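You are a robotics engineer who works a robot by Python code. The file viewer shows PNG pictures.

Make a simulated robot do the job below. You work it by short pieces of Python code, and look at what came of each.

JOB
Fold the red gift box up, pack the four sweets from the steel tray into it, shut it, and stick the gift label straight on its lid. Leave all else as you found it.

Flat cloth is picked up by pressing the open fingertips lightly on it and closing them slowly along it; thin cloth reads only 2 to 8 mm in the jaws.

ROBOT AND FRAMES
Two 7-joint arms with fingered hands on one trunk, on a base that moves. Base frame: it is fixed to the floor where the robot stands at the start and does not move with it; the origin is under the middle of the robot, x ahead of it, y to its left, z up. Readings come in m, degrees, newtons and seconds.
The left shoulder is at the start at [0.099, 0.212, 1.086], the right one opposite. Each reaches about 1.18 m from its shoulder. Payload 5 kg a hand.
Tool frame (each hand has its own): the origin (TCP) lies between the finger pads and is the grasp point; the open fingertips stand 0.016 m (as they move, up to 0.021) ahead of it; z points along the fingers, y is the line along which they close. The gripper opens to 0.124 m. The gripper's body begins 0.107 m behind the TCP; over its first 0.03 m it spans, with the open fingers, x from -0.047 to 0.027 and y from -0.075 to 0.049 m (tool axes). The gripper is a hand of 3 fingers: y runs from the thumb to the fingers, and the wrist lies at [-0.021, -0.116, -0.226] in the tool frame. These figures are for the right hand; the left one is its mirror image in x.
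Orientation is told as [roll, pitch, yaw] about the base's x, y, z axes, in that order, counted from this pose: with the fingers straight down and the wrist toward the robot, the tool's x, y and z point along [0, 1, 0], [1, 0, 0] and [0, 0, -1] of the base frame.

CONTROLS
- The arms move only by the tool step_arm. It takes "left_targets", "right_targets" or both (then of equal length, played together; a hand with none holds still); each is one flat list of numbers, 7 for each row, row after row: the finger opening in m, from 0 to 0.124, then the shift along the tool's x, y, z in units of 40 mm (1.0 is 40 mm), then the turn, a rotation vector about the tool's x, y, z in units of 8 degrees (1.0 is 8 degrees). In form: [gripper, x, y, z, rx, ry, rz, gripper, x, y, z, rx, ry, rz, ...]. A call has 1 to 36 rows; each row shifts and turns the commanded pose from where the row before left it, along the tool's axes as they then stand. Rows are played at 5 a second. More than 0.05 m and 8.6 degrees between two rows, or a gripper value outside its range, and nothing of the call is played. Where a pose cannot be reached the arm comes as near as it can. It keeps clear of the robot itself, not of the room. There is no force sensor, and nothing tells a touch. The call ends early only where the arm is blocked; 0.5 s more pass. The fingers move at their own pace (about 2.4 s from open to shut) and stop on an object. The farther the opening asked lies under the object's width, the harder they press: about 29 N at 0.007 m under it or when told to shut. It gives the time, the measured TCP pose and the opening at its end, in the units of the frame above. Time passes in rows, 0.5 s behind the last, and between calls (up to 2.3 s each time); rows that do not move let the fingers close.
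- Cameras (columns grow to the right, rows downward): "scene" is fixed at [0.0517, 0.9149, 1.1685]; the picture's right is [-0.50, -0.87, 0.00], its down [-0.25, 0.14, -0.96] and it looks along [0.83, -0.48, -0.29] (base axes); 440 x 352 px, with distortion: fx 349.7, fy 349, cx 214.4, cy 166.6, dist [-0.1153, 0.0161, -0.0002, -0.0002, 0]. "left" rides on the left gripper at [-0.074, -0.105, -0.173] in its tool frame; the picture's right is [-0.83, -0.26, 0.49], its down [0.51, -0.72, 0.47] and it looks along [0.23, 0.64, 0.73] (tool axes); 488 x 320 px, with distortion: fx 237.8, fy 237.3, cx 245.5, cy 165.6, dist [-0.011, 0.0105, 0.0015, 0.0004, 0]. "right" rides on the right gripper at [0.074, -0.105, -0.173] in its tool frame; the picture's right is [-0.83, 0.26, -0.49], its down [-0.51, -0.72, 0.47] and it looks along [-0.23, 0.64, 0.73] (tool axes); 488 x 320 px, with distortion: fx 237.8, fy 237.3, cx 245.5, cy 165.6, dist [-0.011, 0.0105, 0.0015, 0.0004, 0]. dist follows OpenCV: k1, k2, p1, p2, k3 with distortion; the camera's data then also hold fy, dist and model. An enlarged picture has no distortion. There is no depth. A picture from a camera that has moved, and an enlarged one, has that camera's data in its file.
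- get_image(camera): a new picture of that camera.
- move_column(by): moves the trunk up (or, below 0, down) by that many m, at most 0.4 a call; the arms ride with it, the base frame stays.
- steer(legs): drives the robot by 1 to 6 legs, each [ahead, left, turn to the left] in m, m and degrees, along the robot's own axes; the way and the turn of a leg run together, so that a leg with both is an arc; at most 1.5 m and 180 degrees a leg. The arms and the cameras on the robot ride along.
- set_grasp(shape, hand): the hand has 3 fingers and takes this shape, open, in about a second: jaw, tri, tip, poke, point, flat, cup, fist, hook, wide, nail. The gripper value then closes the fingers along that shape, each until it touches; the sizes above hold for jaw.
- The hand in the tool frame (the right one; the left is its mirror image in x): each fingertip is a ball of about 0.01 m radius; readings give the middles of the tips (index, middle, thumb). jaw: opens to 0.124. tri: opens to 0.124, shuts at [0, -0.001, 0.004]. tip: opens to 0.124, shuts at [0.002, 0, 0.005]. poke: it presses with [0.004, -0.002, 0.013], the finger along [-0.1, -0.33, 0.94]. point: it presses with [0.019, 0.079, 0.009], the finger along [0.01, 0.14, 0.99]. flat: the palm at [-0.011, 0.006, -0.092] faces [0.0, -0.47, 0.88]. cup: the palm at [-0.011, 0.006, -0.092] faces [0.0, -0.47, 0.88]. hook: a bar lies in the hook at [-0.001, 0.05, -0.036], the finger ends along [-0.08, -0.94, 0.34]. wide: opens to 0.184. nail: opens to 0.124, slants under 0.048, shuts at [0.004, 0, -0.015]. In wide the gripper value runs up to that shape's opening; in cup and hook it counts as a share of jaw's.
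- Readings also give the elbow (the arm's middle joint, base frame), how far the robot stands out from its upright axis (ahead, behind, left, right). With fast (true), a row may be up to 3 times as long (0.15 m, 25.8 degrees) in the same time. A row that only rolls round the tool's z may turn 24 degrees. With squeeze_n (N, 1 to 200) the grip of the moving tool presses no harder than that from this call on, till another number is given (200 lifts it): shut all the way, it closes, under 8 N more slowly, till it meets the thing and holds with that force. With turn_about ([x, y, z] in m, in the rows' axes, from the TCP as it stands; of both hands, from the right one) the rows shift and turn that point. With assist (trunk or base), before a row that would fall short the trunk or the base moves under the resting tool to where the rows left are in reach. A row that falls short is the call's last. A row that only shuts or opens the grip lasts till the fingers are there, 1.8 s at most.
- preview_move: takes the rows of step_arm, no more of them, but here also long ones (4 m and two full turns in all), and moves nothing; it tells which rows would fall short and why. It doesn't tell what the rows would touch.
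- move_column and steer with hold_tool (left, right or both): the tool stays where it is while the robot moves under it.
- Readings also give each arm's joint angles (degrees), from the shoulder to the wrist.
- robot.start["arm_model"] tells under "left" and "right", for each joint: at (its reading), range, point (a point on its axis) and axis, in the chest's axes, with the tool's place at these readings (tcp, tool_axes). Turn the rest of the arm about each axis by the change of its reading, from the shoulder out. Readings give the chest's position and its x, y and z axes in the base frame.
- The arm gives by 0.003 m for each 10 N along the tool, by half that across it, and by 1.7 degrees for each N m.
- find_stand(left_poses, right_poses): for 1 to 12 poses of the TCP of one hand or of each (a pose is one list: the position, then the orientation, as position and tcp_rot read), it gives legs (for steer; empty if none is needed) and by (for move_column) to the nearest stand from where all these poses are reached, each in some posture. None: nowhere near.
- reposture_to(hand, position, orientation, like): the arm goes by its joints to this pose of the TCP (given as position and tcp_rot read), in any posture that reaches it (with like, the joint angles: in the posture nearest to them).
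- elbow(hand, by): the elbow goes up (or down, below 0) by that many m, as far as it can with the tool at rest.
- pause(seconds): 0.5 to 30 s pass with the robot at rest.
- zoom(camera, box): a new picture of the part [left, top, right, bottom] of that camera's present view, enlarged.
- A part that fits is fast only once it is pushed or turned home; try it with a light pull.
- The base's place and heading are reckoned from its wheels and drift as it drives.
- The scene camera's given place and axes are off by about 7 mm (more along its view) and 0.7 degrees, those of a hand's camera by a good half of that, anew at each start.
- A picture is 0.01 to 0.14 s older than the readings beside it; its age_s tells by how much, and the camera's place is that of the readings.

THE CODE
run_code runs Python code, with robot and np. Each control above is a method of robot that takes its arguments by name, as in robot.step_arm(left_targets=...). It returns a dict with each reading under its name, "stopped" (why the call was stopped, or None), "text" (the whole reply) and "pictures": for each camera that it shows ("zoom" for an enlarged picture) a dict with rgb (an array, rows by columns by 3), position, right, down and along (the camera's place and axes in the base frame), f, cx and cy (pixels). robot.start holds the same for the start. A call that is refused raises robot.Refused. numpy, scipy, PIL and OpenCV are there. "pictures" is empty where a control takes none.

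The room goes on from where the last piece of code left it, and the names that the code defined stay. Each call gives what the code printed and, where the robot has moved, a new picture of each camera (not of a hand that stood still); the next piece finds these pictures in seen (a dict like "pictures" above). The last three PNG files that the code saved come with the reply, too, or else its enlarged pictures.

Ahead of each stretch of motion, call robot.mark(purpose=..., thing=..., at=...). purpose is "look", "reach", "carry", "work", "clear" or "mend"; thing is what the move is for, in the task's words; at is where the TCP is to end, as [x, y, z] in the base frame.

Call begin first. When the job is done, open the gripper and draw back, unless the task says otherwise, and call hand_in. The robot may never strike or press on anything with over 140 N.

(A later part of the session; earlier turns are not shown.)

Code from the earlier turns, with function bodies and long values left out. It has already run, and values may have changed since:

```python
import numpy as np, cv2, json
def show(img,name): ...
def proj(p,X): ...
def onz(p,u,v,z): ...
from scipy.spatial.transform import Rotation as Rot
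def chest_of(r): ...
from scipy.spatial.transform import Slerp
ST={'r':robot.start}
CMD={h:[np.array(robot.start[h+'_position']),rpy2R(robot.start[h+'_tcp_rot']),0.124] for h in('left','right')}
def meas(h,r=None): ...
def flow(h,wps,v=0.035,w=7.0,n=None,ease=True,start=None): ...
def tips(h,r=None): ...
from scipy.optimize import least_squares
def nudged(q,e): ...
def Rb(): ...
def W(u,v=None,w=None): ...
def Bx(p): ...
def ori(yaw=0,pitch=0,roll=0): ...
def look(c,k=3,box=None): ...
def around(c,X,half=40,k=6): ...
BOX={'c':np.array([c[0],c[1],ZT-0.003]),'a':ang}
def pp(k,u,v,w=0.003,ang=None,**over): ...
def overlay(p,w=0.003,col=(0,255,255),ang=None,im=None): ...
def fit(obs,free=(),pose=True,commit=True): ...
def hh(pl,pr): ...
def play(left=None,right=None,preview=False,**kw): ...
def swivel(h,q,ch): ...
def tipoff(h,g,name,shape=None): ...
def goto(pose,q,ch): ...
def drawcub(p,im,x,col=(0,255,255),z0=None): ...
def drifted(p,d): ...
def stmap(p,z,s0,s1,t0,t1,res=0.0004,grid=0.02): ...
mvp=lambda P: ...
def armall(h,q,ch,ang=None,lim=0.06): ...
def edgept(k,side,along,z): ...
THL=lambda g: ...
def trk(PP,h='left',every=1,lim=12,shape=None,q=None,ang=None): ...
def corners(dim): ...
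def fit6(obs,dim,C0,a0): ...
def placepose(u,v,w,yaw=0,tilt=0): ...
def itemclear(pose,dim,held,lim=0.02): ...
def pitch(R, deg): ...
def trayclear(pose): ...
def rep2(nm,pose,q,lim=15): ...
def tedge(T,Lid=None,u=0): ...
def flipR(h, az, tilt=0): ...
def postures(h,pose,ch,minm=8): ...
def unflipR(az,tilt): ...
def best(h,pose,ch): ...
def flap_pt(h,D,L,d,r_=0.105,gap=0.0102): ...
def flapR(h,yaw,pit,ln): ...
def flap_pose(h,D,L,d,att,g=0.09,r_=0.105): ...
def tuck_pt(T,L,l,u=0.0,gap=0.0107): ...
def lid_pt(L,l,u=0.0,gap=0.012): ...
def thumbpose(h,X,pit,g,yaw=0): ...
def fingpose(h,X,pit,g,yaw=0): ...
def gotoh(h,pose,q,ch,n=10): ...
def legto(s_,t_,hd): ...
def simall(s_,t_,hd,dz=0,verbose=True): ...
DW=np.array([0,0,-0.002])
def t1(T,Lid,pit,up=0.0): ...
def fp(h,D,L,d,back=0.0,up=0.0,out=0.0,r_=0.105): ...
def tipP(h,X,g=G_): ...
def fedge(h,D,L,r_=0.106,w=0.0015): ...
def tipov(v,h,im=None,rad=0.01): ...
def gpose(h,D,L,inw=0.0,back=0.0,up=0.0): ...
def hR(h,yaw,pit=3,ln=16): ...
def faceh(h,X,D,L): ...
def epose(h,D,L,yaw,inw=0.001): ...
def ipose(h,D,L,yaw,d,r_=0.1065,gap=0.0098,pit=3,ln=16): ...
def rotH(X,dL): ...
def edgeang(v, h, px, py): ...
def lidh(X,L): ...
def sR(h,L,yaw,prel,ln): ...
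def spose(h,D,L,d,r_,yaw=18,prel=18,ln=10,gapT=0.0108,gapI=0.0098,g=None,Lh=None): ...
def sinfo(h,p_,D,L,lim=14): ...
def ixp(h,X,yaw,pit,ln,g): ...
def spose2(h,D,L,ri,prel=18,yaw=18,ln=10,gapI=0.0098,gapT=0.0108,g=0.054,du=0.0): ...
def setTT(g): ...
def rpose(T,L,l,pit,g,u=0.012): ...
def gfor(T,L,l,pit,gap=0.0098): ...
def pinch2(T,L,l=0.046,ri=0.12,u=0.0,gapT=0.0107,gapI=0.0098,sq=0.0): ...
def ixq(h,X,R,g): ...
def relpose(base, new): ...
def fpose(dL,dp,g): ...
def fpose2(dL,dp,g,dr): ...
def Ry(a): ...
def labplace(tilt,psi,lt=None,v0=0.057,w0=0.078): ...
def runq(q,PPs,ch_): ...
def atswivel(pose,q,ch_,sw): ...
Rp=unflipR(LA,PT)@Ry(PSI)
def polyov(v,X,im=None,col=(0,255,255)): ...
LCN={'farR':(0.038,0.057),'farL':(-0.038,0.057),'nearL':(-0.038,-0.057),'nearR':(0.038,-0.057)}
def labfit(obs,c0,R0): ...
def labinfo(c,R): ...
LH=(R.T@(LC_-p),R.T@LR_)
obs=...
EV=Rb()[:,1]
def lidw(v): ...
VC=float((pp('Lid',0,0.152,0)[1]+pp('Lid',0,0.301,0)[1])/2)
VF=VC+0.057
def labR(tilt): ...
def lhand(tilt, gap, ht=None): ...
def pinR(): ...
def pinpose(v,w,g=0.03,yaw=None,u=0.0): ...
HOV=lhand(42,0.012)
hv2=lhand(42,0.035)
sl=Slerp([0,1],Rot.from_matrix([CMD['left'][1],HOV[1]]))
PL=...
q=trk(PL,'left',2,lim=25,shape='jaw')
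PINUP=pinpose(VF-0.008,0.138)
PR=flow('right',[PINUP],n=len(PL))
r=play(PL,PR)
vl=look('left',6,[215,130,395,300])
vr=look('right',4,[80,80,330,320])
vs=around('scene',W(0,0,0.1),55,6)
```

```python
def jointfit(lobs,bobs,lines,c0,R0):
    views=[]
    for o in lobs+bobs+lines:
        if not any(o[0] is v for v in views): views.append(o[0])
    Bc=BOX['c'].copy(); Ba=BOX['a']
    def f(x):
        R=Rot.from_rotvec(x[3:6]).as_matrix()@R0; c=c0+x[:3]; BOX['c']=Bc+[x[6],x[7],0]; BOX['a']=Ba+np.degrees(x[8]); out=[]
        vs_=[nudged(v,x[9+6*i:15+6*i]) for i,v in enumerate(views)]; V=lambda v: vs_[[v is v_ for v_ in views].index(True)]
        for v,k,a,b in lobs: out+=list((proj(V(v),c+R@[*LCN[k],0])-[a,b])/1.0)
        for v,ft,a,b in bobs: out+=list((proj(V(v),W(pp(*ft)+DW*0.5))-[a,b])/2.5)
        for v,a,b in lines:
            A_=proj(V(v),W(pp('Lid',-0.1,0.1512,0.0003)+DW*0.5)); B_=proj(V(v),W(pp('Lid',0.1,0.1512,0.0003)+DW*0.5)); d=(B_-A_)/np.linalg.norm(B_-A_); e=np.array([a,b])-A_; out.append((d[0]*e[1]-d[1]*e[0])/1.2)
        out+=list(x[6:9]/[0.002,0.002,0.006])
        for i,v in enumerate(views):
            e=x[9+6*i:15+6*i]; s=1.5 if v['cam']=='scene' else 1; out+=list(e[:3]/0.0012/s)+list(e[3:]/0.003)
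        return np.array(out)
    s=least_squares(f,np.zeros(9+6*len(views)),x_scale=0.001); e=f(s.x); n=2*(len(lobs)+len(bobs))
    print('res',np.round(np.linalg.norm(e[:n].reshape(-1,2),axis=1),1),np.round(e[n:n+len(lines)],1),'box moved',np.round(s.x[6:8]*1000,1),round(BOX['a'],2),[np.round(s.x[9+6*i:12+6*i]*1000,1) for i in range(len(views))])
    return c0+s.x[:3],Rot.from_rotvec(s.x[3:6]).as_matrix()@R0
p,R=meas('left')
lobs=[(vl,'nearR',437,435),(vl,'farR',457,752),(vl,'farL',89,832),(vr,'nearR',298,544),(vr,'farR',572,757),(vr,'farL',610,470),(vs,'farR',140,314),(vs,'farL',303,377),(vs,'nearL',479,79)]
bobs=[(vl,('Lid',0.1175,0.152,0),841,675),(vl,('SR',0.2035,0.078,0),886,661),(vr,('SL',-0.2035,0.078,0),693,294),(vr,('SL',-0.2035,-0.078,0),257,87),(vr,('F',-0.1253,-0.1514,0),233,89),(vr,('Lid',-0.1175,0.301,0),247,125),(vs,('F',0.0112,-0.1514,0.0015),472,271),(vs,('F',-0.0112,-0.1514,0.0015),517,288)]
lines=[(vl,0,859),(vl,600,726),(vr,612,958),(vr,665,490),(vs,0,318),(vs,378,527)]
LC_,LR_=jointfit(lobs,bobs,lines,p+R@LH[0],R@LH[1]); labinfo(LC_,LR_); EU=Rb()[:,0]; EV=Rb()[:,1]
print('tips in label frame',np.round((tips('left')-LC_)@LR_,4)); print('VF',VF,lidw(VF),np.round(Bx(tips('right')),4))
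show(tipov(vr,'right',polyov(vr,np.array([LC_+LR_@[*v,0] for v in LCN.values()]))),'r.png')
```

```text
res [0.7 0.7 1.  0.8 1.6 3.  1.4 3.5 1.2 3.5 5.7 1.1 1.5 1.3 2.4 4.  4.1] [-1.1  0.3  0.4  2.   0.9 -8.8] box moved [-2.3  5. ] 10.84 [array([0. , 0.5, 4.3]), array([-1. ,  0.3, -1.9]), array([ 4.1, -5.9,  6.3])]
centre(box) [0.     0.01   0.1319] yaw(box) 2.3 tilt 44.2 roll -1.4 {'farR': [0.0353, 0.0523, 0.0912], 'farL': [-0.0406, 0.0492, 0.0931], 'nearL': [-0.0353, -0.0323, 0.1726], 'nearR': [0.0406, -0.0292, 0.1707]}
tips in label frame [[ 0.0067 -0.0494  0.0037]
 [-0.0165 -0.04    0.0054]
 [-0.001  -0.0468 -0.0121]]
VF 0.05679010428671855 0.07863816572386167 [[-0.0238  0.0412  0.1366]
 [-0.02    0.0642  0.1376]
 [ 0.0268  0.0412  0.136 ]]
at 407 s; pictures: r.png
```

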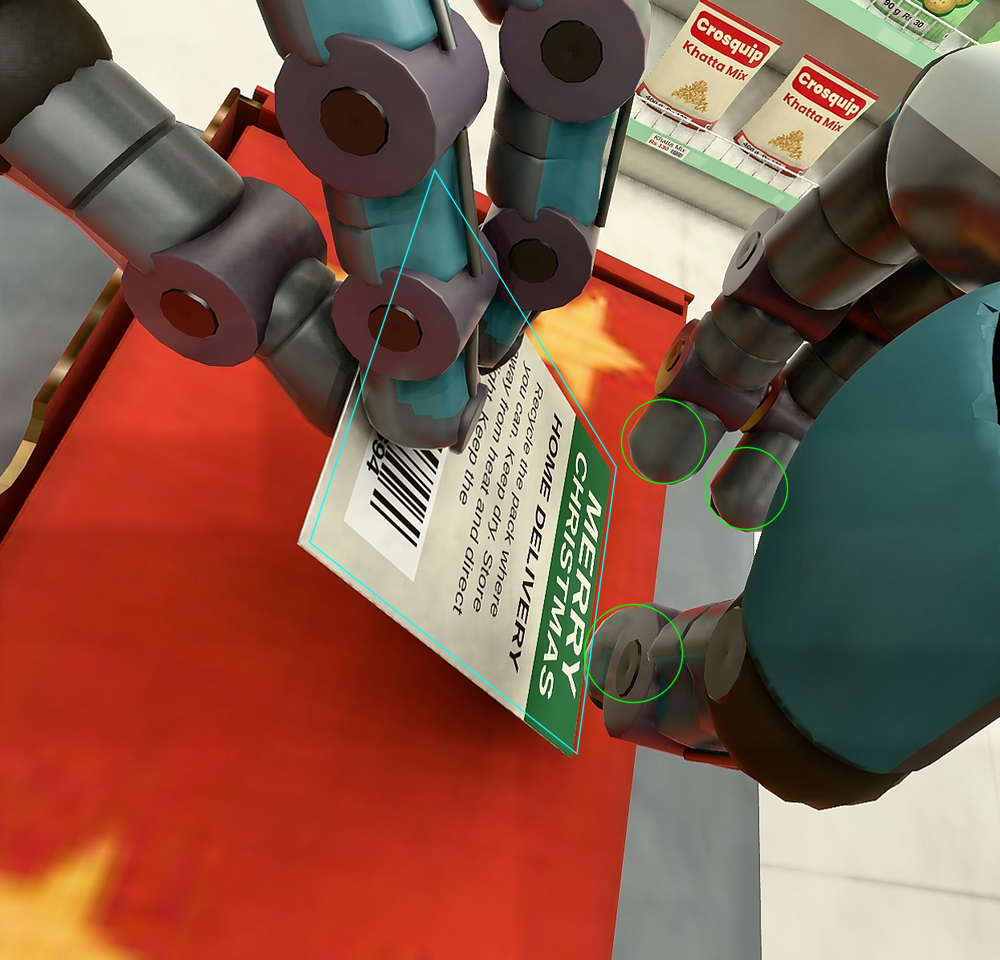

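```python
BOX['c']=np.array([0.632,0.5344,0.8191]); BOX['a']=11.29
vs2=around('scene',W(0,0,0.05),85,6)
bobs=[(vl,('Lid',0.1175,0.152,0),841,675),(vl,('SR',0.2035,0.078,0),886,661),(vr,('SL',-0.2035,0.078,0),693,294),(vr,('SL',-0.2035,-0.078,0),257,87),(vr,('F',-0.1253,-0.1514,0),233,89),(vr,('Lid',-0.1175,0.301,0),247,125)]
show(overlay(vs2),'s.png')
lines=[(vl,0,859),(vl,600,726),(vr,612,958),(vr,665,490)]
LC_,LR_=jointfit(lobs,bobs,lines,p+R@LH[0],R@LH[1]); labinfo(LC_,LR_); EU=Rb()[:,0]; EV=Rb()[:,1]
print('tips in label frame',np.round((tips('left')-LC_)@LR_,4)); print(np.round(Bx(tips('right')),4))
# single-camera checks of the far edge against the lid's back edge
for v,A_,B_,E in ((vr,(572,757),(610,470),((612,958),(665,490))),(vl,(457,752),(89,832),((600,726),(0,859)))):
    e=[Bx(onz(v,*x,0.8191+0.078)) for x in E]; d=e[0]-e[1]
    for w_ in (0.087,0.089,0.091):
        a=[Bx(onz(v,*x,0.8191+w_)) for x in (A_,B_)]; dd=a[0]-a[1]
        print(v['cam'],w_,'edge yaw %.1f v %.4f'%(np.degrees(np.arctan2(d[1],d[0])),e[0][1]),'label yaw %.1f len %.4f'%(np.degrees(np.arctan2(dd[1],dd[0])),np.linalg.norm(dd)),np.round((a[0]+a[1])/2,4))
```

```text
res [0.1 0.5 0.5 0.2 0.2 0.8 0.2 0.4 0.4 3.9 5.1 1.  0.6 0.8 1.2] [-0.   1.7 -0.6  0.4] box moved [-1.2  2. ] 11.54 [array([ 0.5, -0.2,  2.2]), array([-0.3, -0.4, -0.8]), array([ 0.6, -0.2,  0.8])]
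centre(box) [-0.0003  0.0115  0.1304] yaw(box) 1.8 tilt 44.0 roll -1.1 {'farR': [0.0356, 0.0536, 0.09], 'farL': [-0.0403, 0.0512, 0.0915], 'nearL': [-0.0362, -0.0306, 0.1708], 'nearR': [0.0397, -0.0282, 0.1693]}
tips in label frame [[ 0.0068 -0.0492  0.0061]
 [-0.0164 -0.0398  0.0079]
 [-0.001  -0.0467 -0.0097]]
[[-0.0237  0.0447  0.1366]
 [-0.0196  0.0676  0.1376]
 [ 0.0268  0.044   0.136 ]]
right 0.087 edge yaw 0.2 v 0.0773 label yaw 1.4 len 0.0780 [-0.0036  0.0549  0.087 ]
right 0.089 edge yaw 0.2 v 0.0773 label yaw 1.4 len 0.0773 [-0.0027  0.054   0.089 ]
right 0.091 edge yaw 0.2 v 0.0773 label yaw 1.4 len 0.0766 [-0.0018  0.0532  0.091 ]
left 0.087 edge yaw -0.4 v 0.0713 label yaw -1.0 len 0.0765 [-0.0037  0.0537  0.087 ]
left 0.089 edge yaw -0.4 v 0.0713 label yaw -1.0 len 0.0752 [-0.0033  0.049   0.089 ]
left 0.091 edge yaw -0.4 v 0.0713 label yaw -1.0 len 0.0740 [-0.0029  0.0442  0.091 ]
at 407 s; pictures: s.png
```

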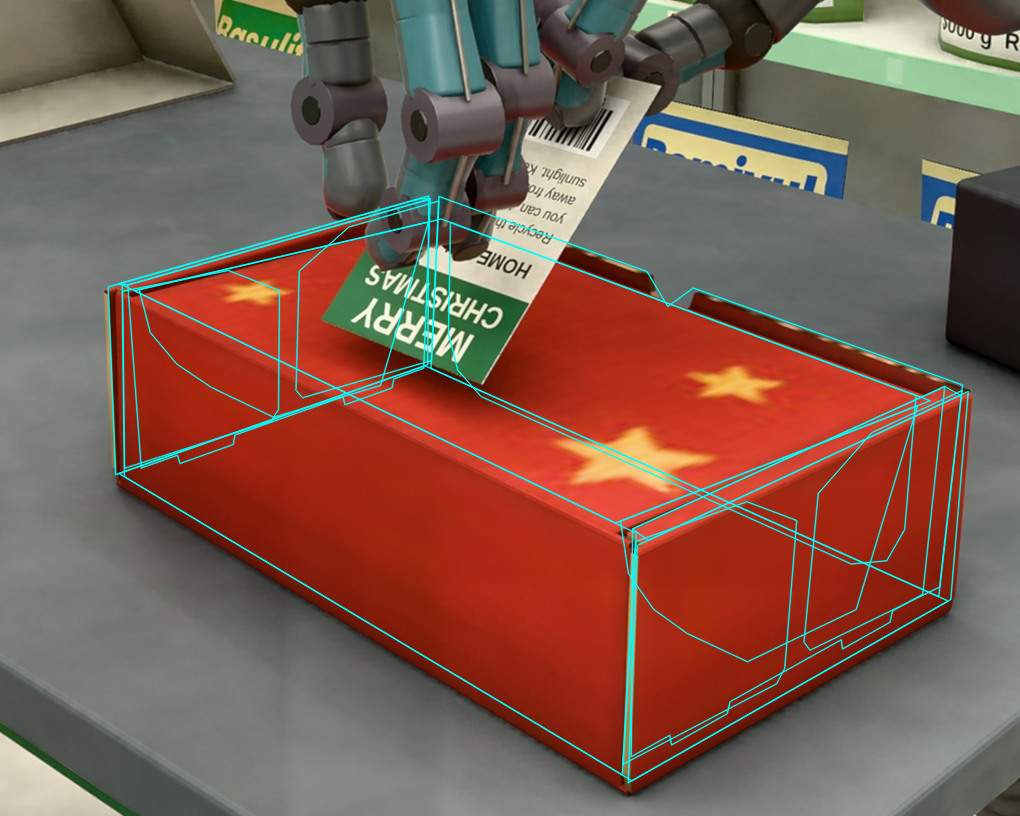

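```python
p,R=CMD['left'][0],CMD['left'][1]; LH=(R.T@(LC_-p),R.T@LR_)
def lidw(v): return float(np.interp(v,[-0.0746,0.0742],[0.0722,0.0788]))
PL=[lhand(44,0.008),lhand(44,0.003),lhand(43,0,44),lhand(39,0,44),lhand(35,0,44),lhand(32,0,44),lhand(32,0,44),lhand(32,0,44)]
TP0=Bx(tips('right')[[0,2]].mean(0)); RC0=list(CMD['right'])
def rpin(v,h_,u=0.0,g=None):
    return (RC0[0]+Rb()@(np.array([u,v,lidw(v)+h_])-TP0),RC0[1],RC0[2] if g is None else g)
PR=[rpin(VF-0.010,h_) for h_ in (0.055,0.050,0.044,0.037,0.030,0.024,0.0195,0.017)]
print([np.round(Bx(p_[0]),4).tolist() for p_ in PL],np.round(Bx(CMD['left'][0]),4))
trk(PL,'left',7,lim=25,shape='jaw'); print([hh(a,b)[0] for a,b in zip(PL,PR)])
robot.mark(purpose='carry',thing='gift label onto the lid',at=[float(x) for x in PL[-1][0]])
r=play(PL,PR)
print(r['left_fingertips'],np.round(Bx(tips('right')),4),armall('left',np.array(r['left_joint angles']),chest_of(r),lim=0.1))
vl=look('left',6,[215,130,395,300]); vr=look('right',4,[80,80,330,320]); vs=around('scene',W(0,0,0.1),55,6)
show(vl['rgb'],'l.png'); show(vr['rgb'],'r.png'); show(vs['rgb'],'s.png')
```

```text
[[-0.0024, -0.0207, 0.1584], [-0.0024, -0.0207, 0.1534], [-0.0024, -0.0219, 0.1491], [-0.0024, -0.0268, 0.1436], [-0.0024, -0.0312, 0.1377], [-0.0024, -0.0342, 0.1331], [-0.0024, -0.0342, 0.1331], [-0.0024, -0.0342, 0.1331]] [-0.0009 -0.025   0.1633]
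0 [0.161 0.361 0.158] 0.0  [ 64  49 -55 115 155  37 -80] 9 arm {} {'holder': (59, 'wrist')}
7 [0.16  0.348 0.133] 0.0  [ 60  49 -54 115 150  37 -78] 13 arm {'holder': 32} {'holder': (34, 'wrist')}
[41, 41, 42, 46, 50, 52, 50, 50]
t=409.3 stopped: None
  left [0.6364 0.5029 0.9536] rot [-28.6, -49.0, 110.9] w 0.0 err mm [1.1 0.5 1.4] deg 0.3 elbow [0.347, -0.115, 0.9798] q [60.4, 48.8, -54.4, 114.4, 150.1, 36.5, -77.8]
  right [0.6205 0.5882 0.9223] rot [0.0, -1.7, -178.3] w 0.0298 err mm [ 0.3 -0.3  3.2] deg 0.2 elbow [1.0913, 0.3451, 1.1083] q [97.5, 13.0, -66.4, 59.8, 87.6, -65.0, -39.0]
[[-0.0085, 0.0059, 0.0049], [0.016, 0.0101, 0.0049], [-0.0007, -0.0088, 0.0039]] [[-0.0249  0.0486  0.0992]
 [-0.0208  0.0715  0.1002]
 [ 0.0247  0.0494  0.0999]] {'holder': 33}
at 409 s; pictures: scene, right, left, l.png, r.png, s.png
```

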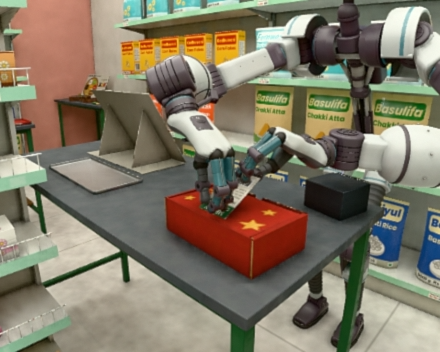

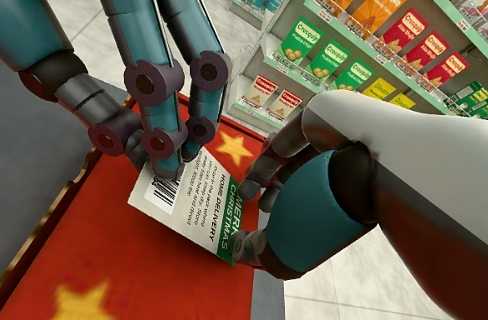

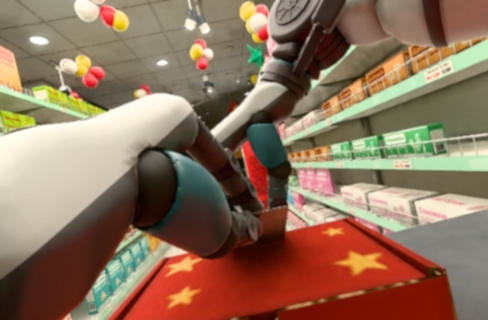

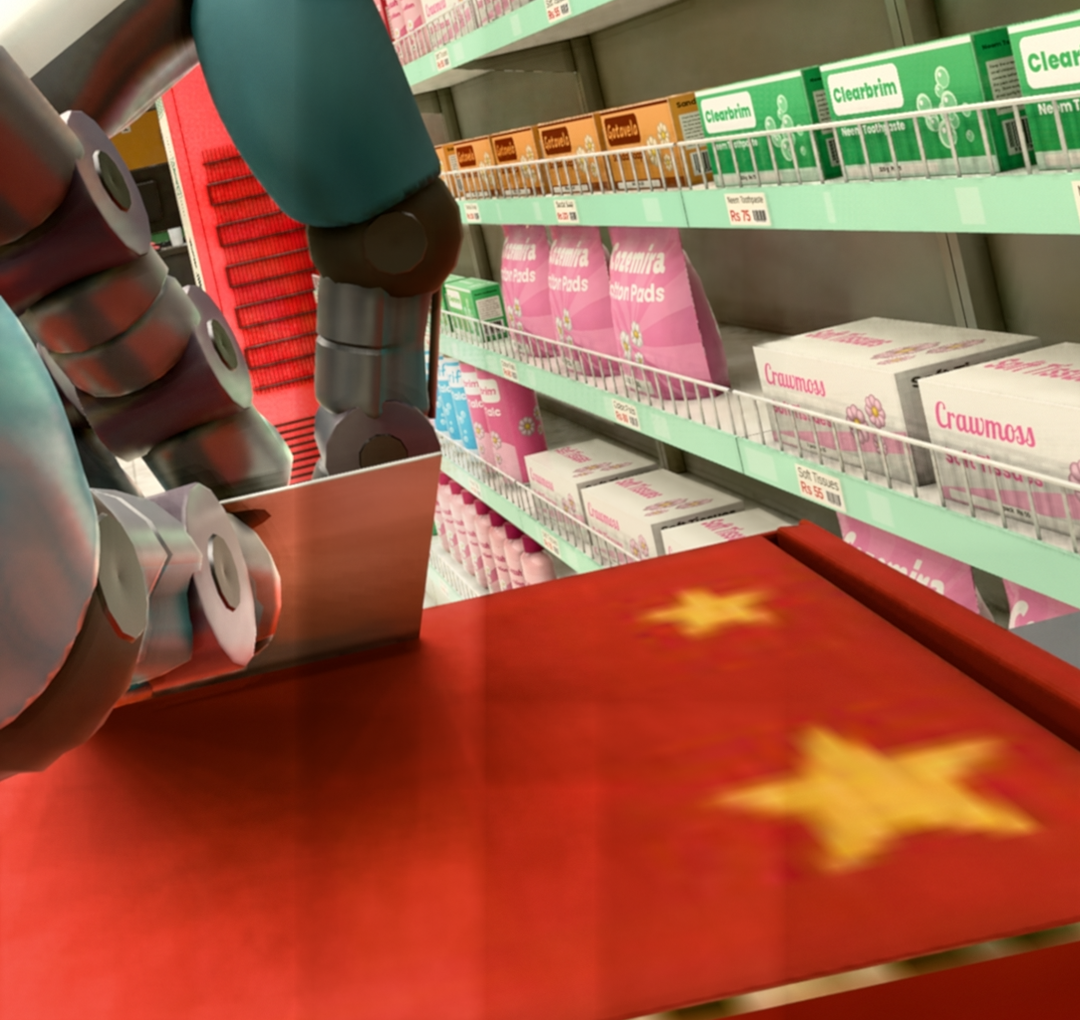

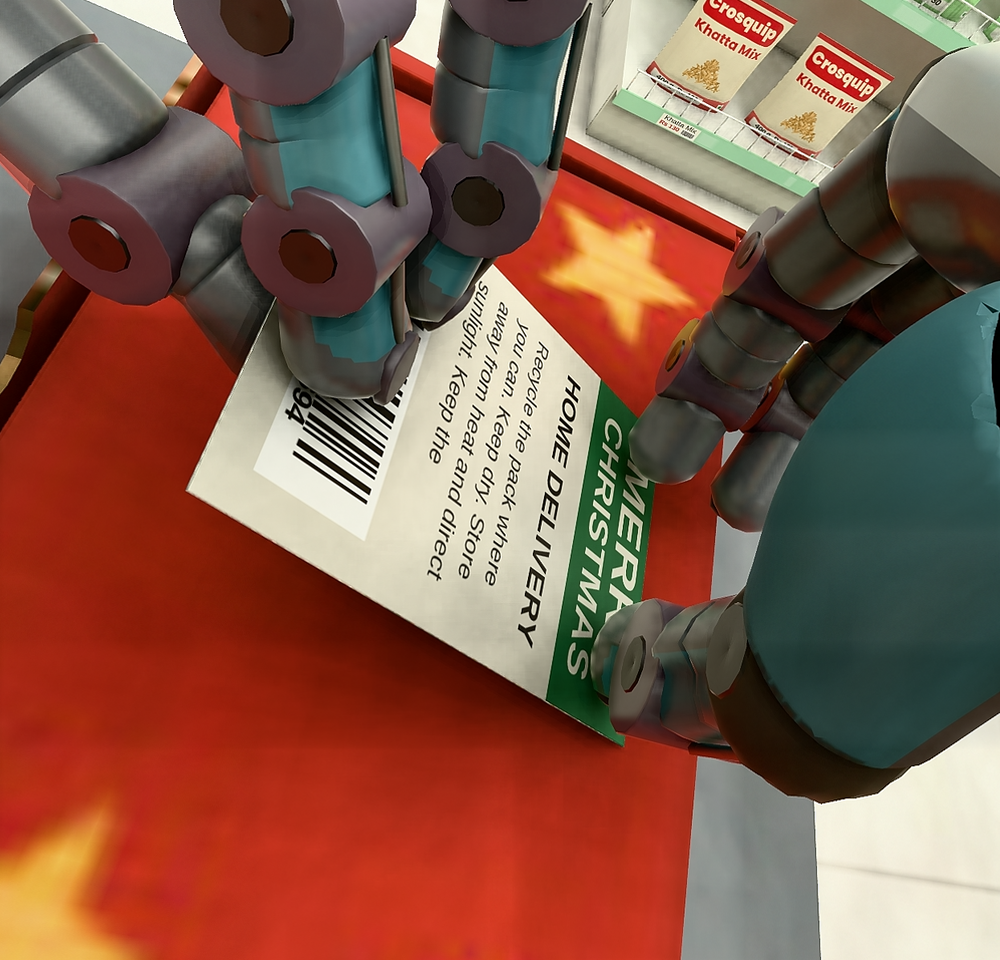

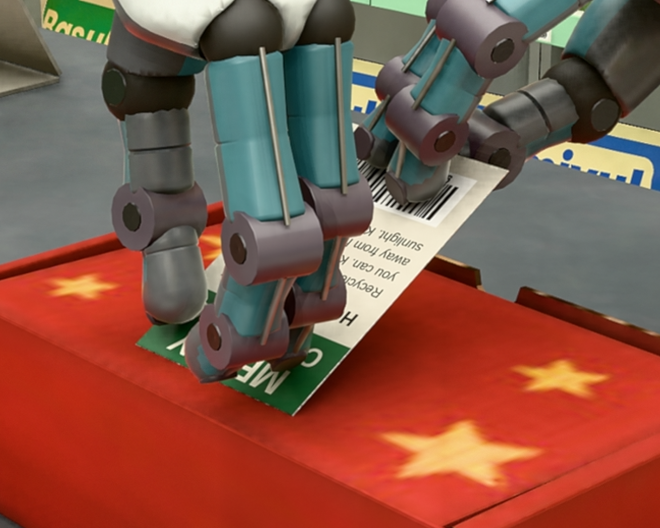

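```python
lobs=[(vl,'nearR',440,453),(vl,'farR',419,637),(vr,'nearR',187,491),(vr,'farR',624,746),(vs,'farR',135,346),(vs,'farL',294,415),(vs,'nearL',508,168)]
bobs=[(vl,('Lid',0.1175,0.152,0),764,537),(vl,('SR',0.2035,0.078,0),808,521)]
lines=[(vl,430,607),(vl,700,548),(vr,681,958),(vr,722,440)]
Bsave=(BOX['c'].copy(),BOX['a'])
LC_,LR_=jointfit(lobs,bobs,lines,W(0,0.009,0.108),labR(33)); labinfo(LC_,LR_)
print('left tips in label frame',np.round((tips('left')-LC_)@LR_,4)); print('right tips in label frame',np.round((tips('right')-LC_)@LR_,4))
BOX['c'],BOX['a']=Bsave
```

```text
res [0.4 0.7 0.2 0.4 0.9 0.9 0.7 3.3 5.6] [ 0.2  1.9 -0.1 -0.1] box moved [-0.9  0.2] 11.76 [array([-0.4,  0. ,  3.3]), array([0.1, 0.1, 0.1]), array([ 1.4, -0.4,  0.6])]
centre(box) [-0.0003  0.0081  0.1094] yaw(box) 0.1 tilt 30.7 roll -0.6 {'farR': [0.0373, 0.0572, 0.0799], 'farL': [-0.0387, 0.0571, 0.0807], 'nearL': [-0.0379, -0.041, 0.1388], 'nearR': [0.0381, -0.0408, 0.138]}
left tips in label frame [[ 0.0085 -0.0468  0.0066]
 [-0.0145 -0.0374  0.0066]
 [ 0.0026 -0.0475 -0.009 ]]
right tips in label frame [[-0.0234  0.0399  0.0116]
 [-0.0192  0.0591  0.0241]
 [ 0.0262  0.0398  0.0129]]
at 409 s; pictures: none, as the robot has not moved
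```

```python
b=lhand(24,0,44)
PL=[lhand(28,0,44),b,(b[0],b[1],0.008),(b[0]-0.003*EV,b[1],0.014),(b[0]-0.008*EV,b[1],0.014),(b[0]-0.015*EV,b[1],0.014),(b[0]-0.024*EV+[0,0,0.002],b[1],0.014),(b[0]-0.034*EV+[0,0,0.008],b[1],0.014)]
PR=[rpin(VF-0.010-dv,h_) for dv,h_ in [(0.0003,0.016),(0.0007,0.0148),(0.001,0.0142),(0.0013,0.0135),(0.0017,0.0125),(0.002,0.0112),(0.0023,0.0102),(0.0023,0.0098)]]
trk(PL,'left',1,lim=25,shape='jaw')
robot.mark(purpose='work',thing='lay the gift label flat on the lid',at=[float(x) for x in PL[-1][0]])
r=play(PL,PR)
print(r['left_fingertips'],np.round(Bx(tips('left')),4),np.round(Bx(tips('right')),4),armall('left',np.array(r['left_joint angles']),chest_of(r),lim=0.1))
vl=look('left',6,[215,130,395,300]); vr=look('right',4,[80,80,330,320]); vs=around('scene',W(0,0,0.1),55,6)
show(vl['rgb'],'l.png'); show(vr['rgb'],'r.png'); show(vs['rgb'],'s.png')
```

```text
0 [0.16  0.344 0.127] 0.0  [ 60  49 -54 114 149  37 -77] 14 arm {'holder': 27} {'holder': (28, 'wrist')}
1 [0.16  0.341 0.12 ] 0.0  [ 59  48 -54 114 148  36 -77] 16 arm {'holder': 21} {'holder': (21, 'wrist'), 'F': (24, 'th2'), 'Lid': (25, 'thtip')}
2 [0.16  0.341 0.12 ] 0.008  [ 59  48 -54 114 148  36 -77] 16 arm {'holder': 21} {'holder': (21, 'wrist'), 'F': (22, 'th2'), 'Lid': (22, 'thtip')}
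3 [0.16  0.338 0.12 ] 0.014  [ 58  49 -54 115 148  37 -77] 16 arm {'holder': 21} {'holder': (21, 'wrist'), 'F': (20, 'th2'), 'Lid': (20, 'thtip')}
4 [0.16  0.333 0.12 ] 0.014  [ 58  49 -54 115 148  37 -77] 16 arm {'holder': 21} {'holder': (21, 'wrist'), 'F': (20, 'th2'), 'Lid': (20, 'thtip')}
5 [0.159 0.326 0.12 ] 0.014  [ 57  49 -54 116 147  37 -76] 16 arm {'holder': 21} {'holder': (21, 'wrist'), 'F': (20, 'th3'), 'Lid': (20, 'thtip'), 'T': (24, 'th3')}
6 [0.159 0.317 0.122] 0.014  [ 57  50 -54 118 147  38 -76] 16 arm {'holder': 23} {'holder': (23, 'wrist'), 'F': (21, 'thtip'), 'Lid': (23, 'thtip'), 'T': (24, 'thtip')}
7 [0.158 0.307 0.128] 0.014  [ 56  51 -54 119 148  39 -77] 16 arm {'holder': 29} {'holder': (29, 'wrist')}
t=412.3 stopped: None
  left [0.6445 0.4624 0.9482] rot [-28.7, -49.0, 111.0] w 0.0142 err mm [1.  0.1 0.9] deg 0.2 elbow [0.3403, -0.138, 0.9819] q [56.7, 51.3, -53.9, 119.4, 147.7, 38.9, -76.5]
  right [0.6214 0.5841 0.9154] rot [0.1, -1.6, -178.3] w 0.0299 err mm [ 0.7 -2.2  3.6] deg 0.2 elbow [1.0971, 0.3441, 1.1042] q [96.8, 13.2, -66.5, 60.5, 87.3, -64.7, -38.5]
[[-0.0086, 0.0173, 0.0049], [0.0163, 0.0156, 0.004], [-0.001, -0.0184, 0.0045]] [[ 0.0065 -0.0623  0.142 ]
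 [-0.0166 -0.0587  0.1334]
 [ 0.0032 -0.084   0.1129]] [[-0.0249  0.0444  0.0923]
 [-0.0208  0.0673  0.0932]
 [ 0.0276  0.0437  0.0911]] {'holder': 30}
at 412 s; pictures: scene, right, left, l.png, r.png, s.png
```

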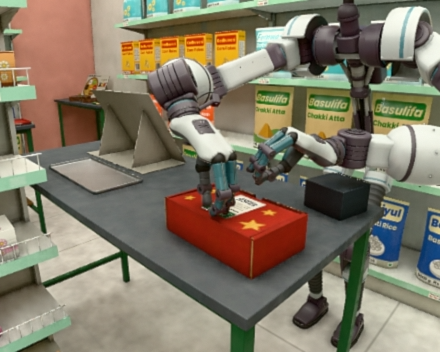

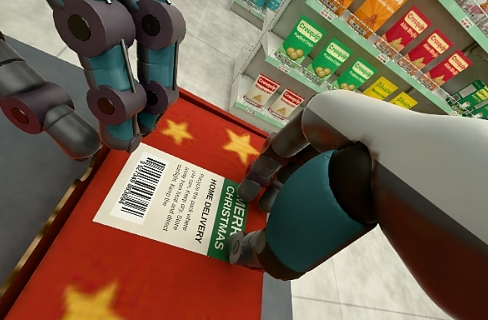

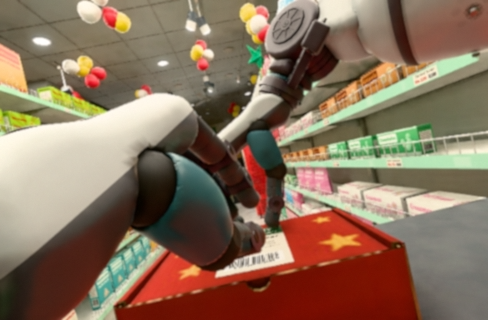

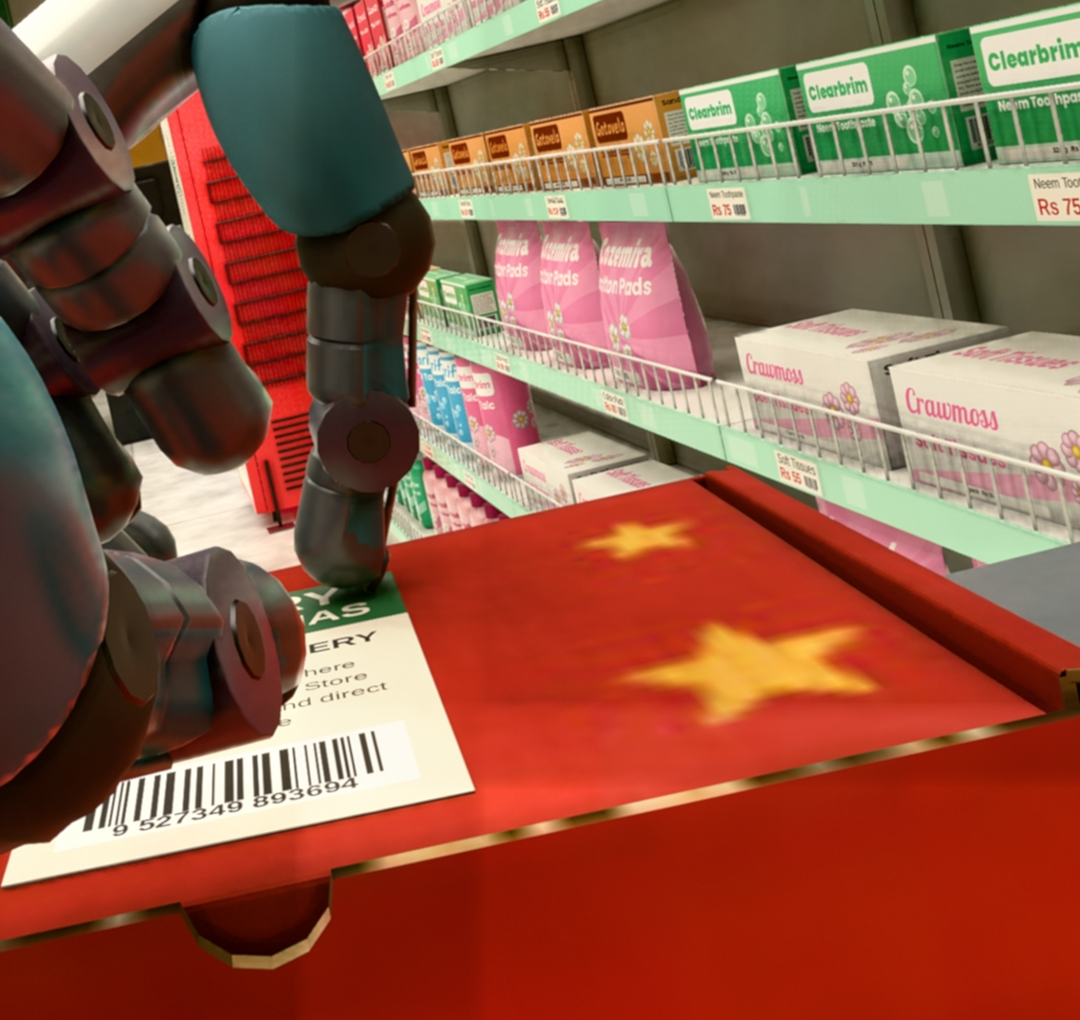

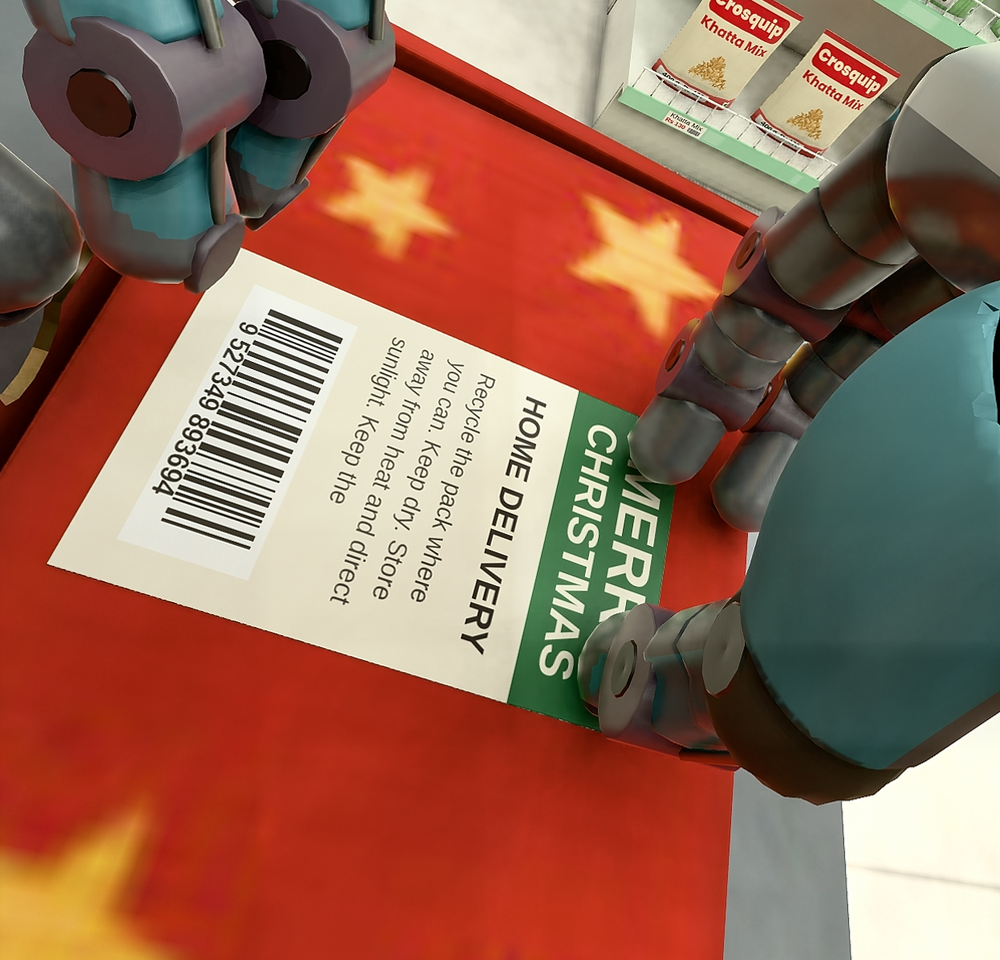

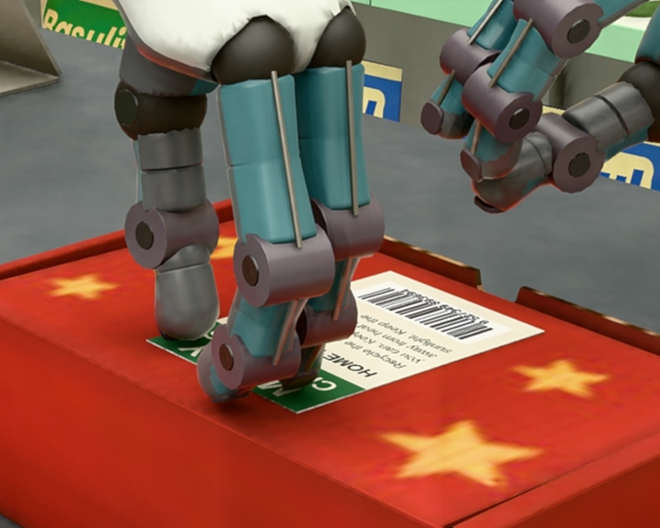

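```python
lobs=[(vl,'nearR',475,792),(vl,'nearL',2,885),(vr,'nearR',48,564),(vs,'farR',146,340),(vs,'farL',297,413),(vs,'nearL',544,331),(vs,'nearR',389,271)]
bobs=[(vl,('F',0.0112,-0.1514,0),331,878),(vl,('F',-0.0112,-0.1514,0),180,908),(vl,('SR',0.2035,0.078,0),735,466)]
lines=[(vl,400,545),(vl,680,480),(vr,724,958),(vr,734,775),(vr,748,540)]
LC_,LR_=jointfit(lobs,bobs,lines,W(0,0.0,0.076),labR(-2)); labinfo(LC_,LR_); BOX['c'],BOX['a']=Bsave
b=CMD['left']; 
PL=flow('left',[(b[0]+Rb()@[-0.02,-0.02,0.04],b[1],0.03),(W(-0.12,-0.12,0.215),ori(-10,42),0.06),(W(-0.20,-0.14,0.23),ori(-25,38),0.08)],v=0.035)
trk(PL,'left',1,lim=25,shape='jaw'); play(PL,None,preview=True)
```

```text
res [0.9 0.8 0.2 0.7 0.6 0.4 0.4 0.7 1.7 4.8] [ 3.   1.  -0.1  0.4  0. ] box moved [-2.3  1.6] 11.63 [array([-0.2, -0.1,  0.1]), array([ 0.8, -0.5,  1. ]), array([0.4, 0.1, 0.7])]
centre(box) [-0.0009 -0.0047  0.0771] yaw(box) -1.6 tilt -1.4 roll -0.5 {'farR': [0.0387, 0.0512, 0.0782], 'farL': [-0.0373, 0.0534, 0.0789], 'nearL': [-0.0405, -0.0606, 0.076], 'nearR': [0.0355, -0.0627, 0.0753]}
0 [0.153 0.301 0.142] 0.019  [ 57  53 -54 121 149  40 -77] 14 arm {'holder': 42} {'holder': (43, 'wrist')}
1 [0.139 0.29  0.165] 0.028  [ 58  56 -53 124 152  41 -77] 11 arm {} {'holder': (66, 'wrist')}
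2 [0.12  0.282 0.182] 0.037  [ 62  60 -55 127 159  42 -83] 4 arm {} {}
3 [0.092 0.277 0.197] 0.045  [ 66  64 -57 129 166  43 -89] -2 arm {} {}
4 [0.061 0.273 0.208] 0.054  [ 70  69 -59 130 173  43 -96] -9 arm {} {}
5 [0.031 0.268 0.217] 0.062  [  74   73  -60  130  180   40 -102] -15 arm {} {}
6 [0.002 0.262 0.223] 0.069  [  76   78  -61  128  187   28 -105] -22 arm {} {}
7 [-0.028  0.257  0.228] 0.076  [  80   83  -65  124  199   17 -116] -34 arm {} {}
8 [-0.043  0.254  0.23 ] 0.08  [  86   85  -70  122  212   12 -128] -47 arm {} {}
9 rows; every row is in reach
left fingertips at the last pose, as now bent (base frame): [[0.476, 0.374, 1.056], [0.451, 0.378, 1.057], [0.462, 0.348, 1.036]]
at 412 s; pictures: scene
```

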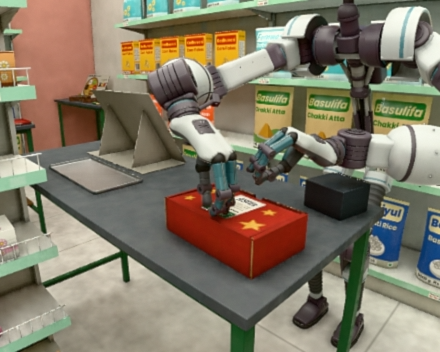

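```python
sl=Slerp([0,1],Rot.from_matrix([b[1],Rp]))
PL=flow('left',[(b[0]+Rb()@[-0.015,-0.02,0.04],sl(0.08).as_matrix(),0.03),(W(-0.10,-0.12,0.215),sl(0.3).as_matrix(),0.055),(W(-0.17,-0.13,0.24),sl(0.45).as_matrix(),0.075)],v=0.035)
trk(PL,'left',2,lim=25,shape='jaw')
PR=[rpin(VF-0.0123-dv,h_) for dv,h_ in [(0,0.0088),(0,0.0083),(0,0.0083),(0,0.0083),(0.002,0.0083),(0.005,0.0083),(0.008,0.0083),(0.010,0.0083)]]
robot.mark(purpose='work',thing='press the gift label onto the lid',at=[float(x) for x in PR[-1][0]])
ref=vs
r=play(PL,PR)
print(np.round(Bx(tips('right')),4),r['right_fingertips'])
vs=around('scene',W(0,0,0.1),55,6); vr=look('right',4,[80,80,330,320])
show(np.hstack([ref['rgb'],vs['rgb']]),'s.png'); show(vr['rgb'],'r.png')
```

```text
0 [0.155 0.3   0.142] 0.019  [ 57  52 -54 121 148  39 -77] 15 arm {'holder': 40} {'holder': (40, 'wrist')}
2 [0.124 0.28  0.185] 0.037  [ 55  58 -50 125 146  37 -74] 17 arm {} {'holder': (70, 'wrist')}
4 [0.062 0.269 0.213] 0.054  [ 49  66 -42 126 137  31 -62] 18 arm {} {}
6 [0.003 0.263 0.235] 0.071  [ 39  71 -31 124 122  25 -44] 19 arm {} {}
7 [-0.013  0.262  0.24 ] 0.075  [ 36  72 -28 123 116  24 -38] 20 arm {} {}
t=414.4 stopped: None
  left [0.4912 0.3757 1.0604] rot [-27.3, -61.2, 105.6] w 0.0557 err mm [1.  0.7 1.3] deg 0.2 elbow [0.2759, -0.2861, 1.0988] q [36.6, 72.8, -27.7, 123.3, 117.1, 23.6, -38.6]
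  right [0.6241 0.5774 0.9135] rot [-0.3, -1.5, -178.3] w 0.0287 err mm [1.4 0.9 3.6] deg 0.4 elbow [1.1038, 0.3432, 1.1002] q [96.5, 14.2, -66.6, 63.0, 86.4, -64.5, -37.0]
[[-0.0235  0.0373  0.0903]
 [-0.0194  0.0602  0.0914]
 [ 0.0249  0.0409  0.0901]] [[0.0085, 0.024, 0.0047], [-0.0148, 0.0239, 0.0037], [-0.0033, -0.0231, 0.0037]]
at 415 s; pictures: scene, right, left, s.png, r.png
```

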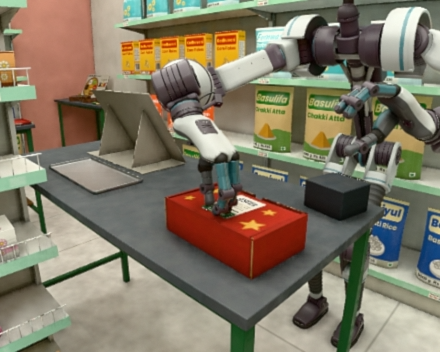

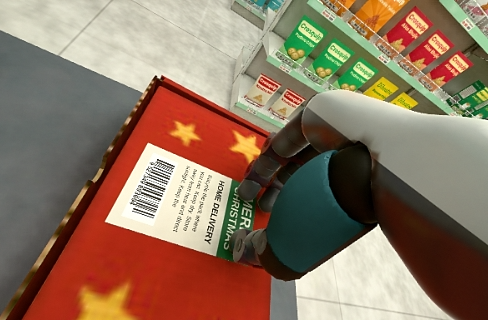

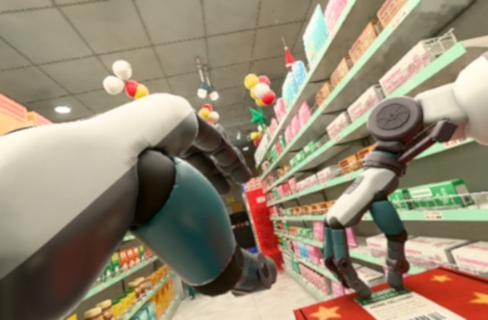

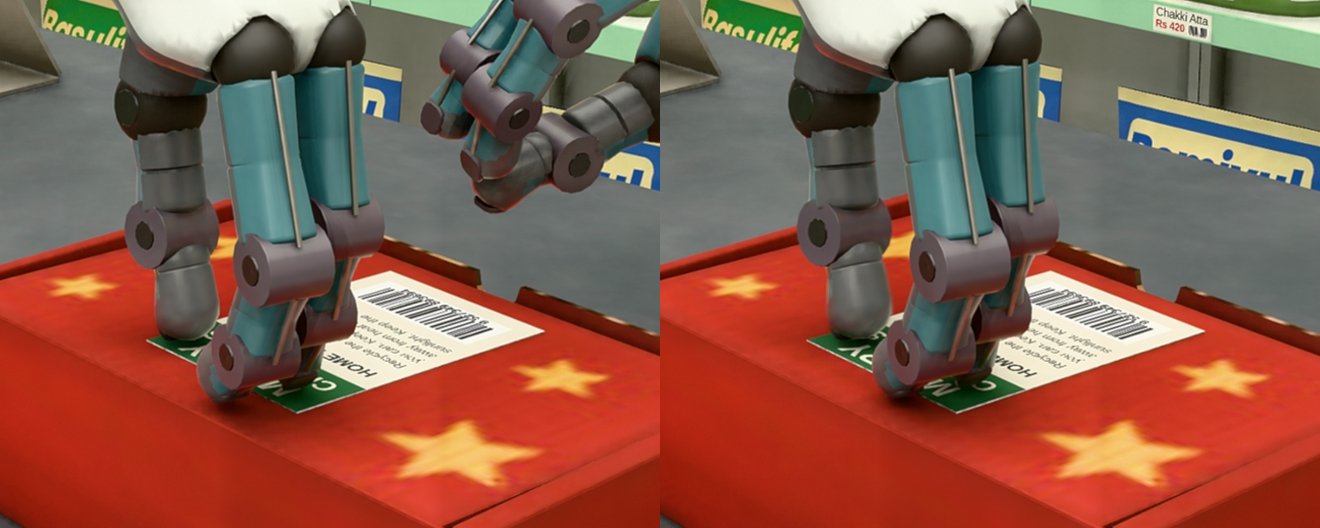

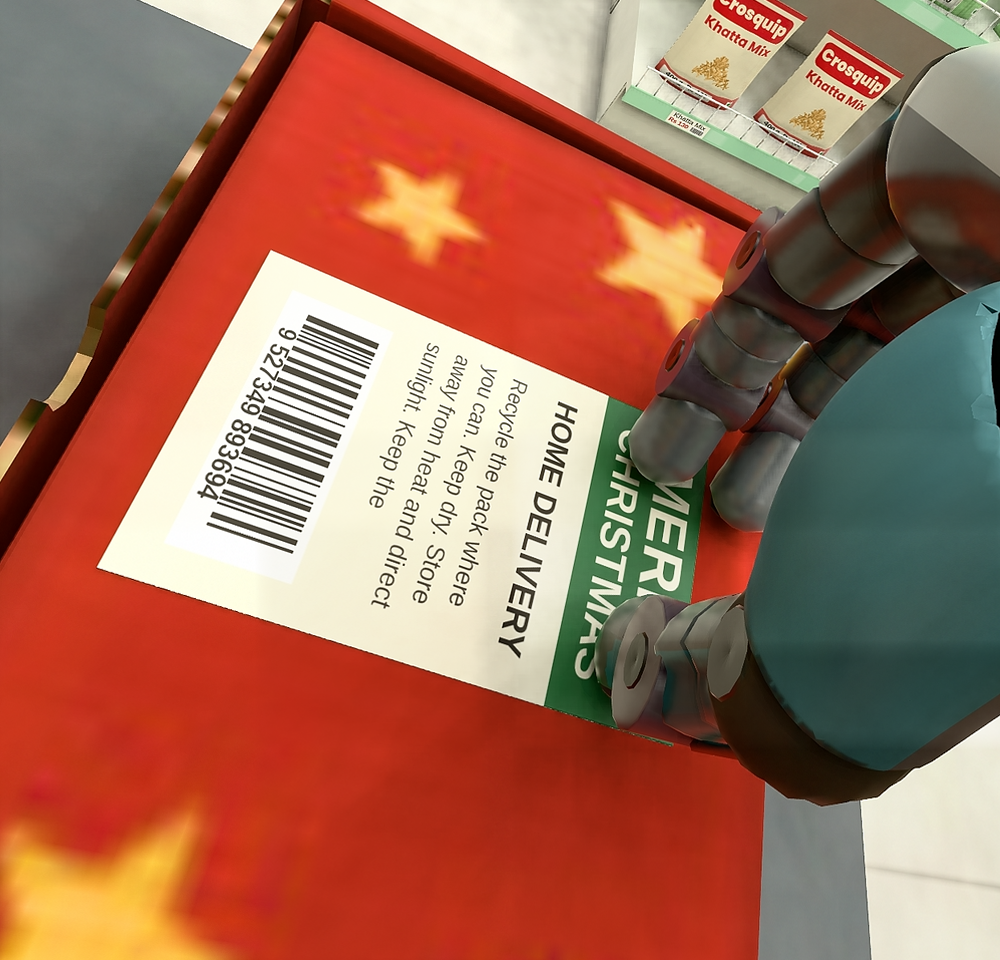

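```python
Ft=np.array(ST['r']['right_fingertips'])[:2].mean(0); Rs=ori(84,-12)
def sm(u,v,h_=0.009,R=Rs): return (W(u,v,lidw(v)+h_)-R@Ft,R,0.03)
print(np.round(Bx(CMD['right'][0]+CMD['right'][1]@Ft),4), np.round(Bx(sm(0,0)[0]+Rs@np.array(ST['r']['right_fingertips']).T[:,2]),4))
Rh=Slerp([0,1],Rot.from_matrix([CMD['right'][1],Rs]))(0.55).as_matrix()
PR=[sm(-0.023,0.044,0.0095,Rh),sm(-0.025,0.036,0.009)]+[sm(u,v) for u,v in [(-0.010,0.032),(0.008,0.031),(0.023,0.028),(0.027,0.013),(0.021,-0.002),(0.002,-0.005),(-0.018,-0.006),(-0.028,-0.018),(-0.025,-0.035),(-0.010,-0.041),(0.008,-0.041),(0.022,-0.041),(0.026,-0.041)]]
trk(PR,'right',3,lim=12); print(min(hh((*meas('left'),0.075),p_) for p_ in PR))
play(None,PR,preview=True)
```

```text
[-0.0231  0.0482  0.0873] [ 0.0457 -0.0047  0.0948]
0 [0.167 0.419 0.094] 0.03  [ 99  11 -70  60  85 -70 -37] 34 arm {} {'K': (9, 'midtip'), 'Lid': (-4, 'midtip')}
3 [0.196 0.405 0.095] 0.03  [101  13 -72  62  84 -75 -36] 35 arm {} {'Lid': (-5, 'midtip')}
6 [0.207 0.372 0.094] 0.03  [100  17 -72  71  83 -74 -31] 40 arm {} {'Lid': (-4, 'midtip')}
9 [0.158 0.359 0.093] 0.03  [100  13 -73  70  82 -74 -28] 36 arm {} {'Lid': (-4, 'midtip')}
12 [0.192 0.333 0.092] 0.03  [ 99  19 -73  78  82 -74 -25] 41 arm {} {'Lid': (-4, 'midtip')}
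14 [0.21  0.332 0.092] 0.03  [ 98  21 -73  80  82 -74 -26] 40 arm {} {'Lid': (-4, 'midtip')}
(125, 'thtip', 'idx1')
15 rows; every row is in reach
right fingertips at the last pose, as now bent (base frame): [[0.666, 0.489, 0.901], [0.663, 0.512, 0.902], [0.71, 0.503, 0.913]]
at 415 s; pictures: scene
```

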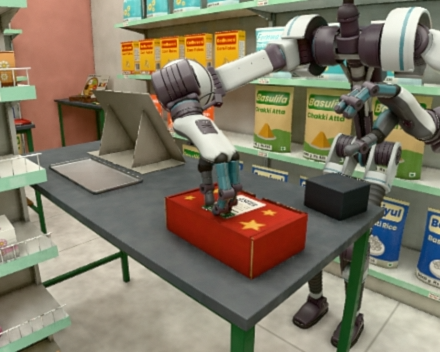

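```python
PR=[sm(-0.023,0.047,0.016,Rh),sm(-0.026,0.035,0.0155),sm(-0.026,0.033,0.0095)]+PR[2:]
robot.mark(purpose='work',thing='smooth the gift label down on the lid',at=[float(x) for x in PR[-1][0]])
ref=vs
r=play(None,PR)
print(np.round(Bx(tips('right')),4),r['right_fingertips'],lidw(-0.041))
vs=around('scene',W(0,0,0.1),55,6); vr=look('right',3); vl=around('left',tips('right')[0],60,6)
show(np.hstack([ref['rgb'],vs['rgb']]),'s.png'); show(vr['rgb'],'r.png'); show(vl['rgb'],'l.png')
```

```text
t=418.3 stopped: None
  left [0.4907 0.3756 1.0602] rot [-27.4, -61.2, 105.7] w 0.0751 err mm [0.5 0.6 1.1] deg 0.2 elbow [0.2784, -0.2851, 1.1019] q [36.7, 72.8, -27.8, 123.4, 117.4, 23.8, -38.9]
  right [0.6849 0.4982 0.9139] rot [0.0, 11.4, -174.5] w 0.03 err mm [-2.3 -2.2  3. ] deg 0.6 elbow [1.1563, 0.351, 1.118] q [98.5, 20.8, -72.9, 80.0, 82.4, -73.8, -25.6]
[[ 0.0228 -0.0554  0.0847]
 [ 0.023  -0.0306  0.0848]
 [ 0.0723 -0.0511  0.0966]] [[0.0095, 0.0233, 0.0056], [-0.0152, 0.0256, 0.005], [0.0, -0.0269, 0.0036]] 0.07369032258064516
at 418 s; pictures: scene, right, left, s.png, r.png, l.png
```

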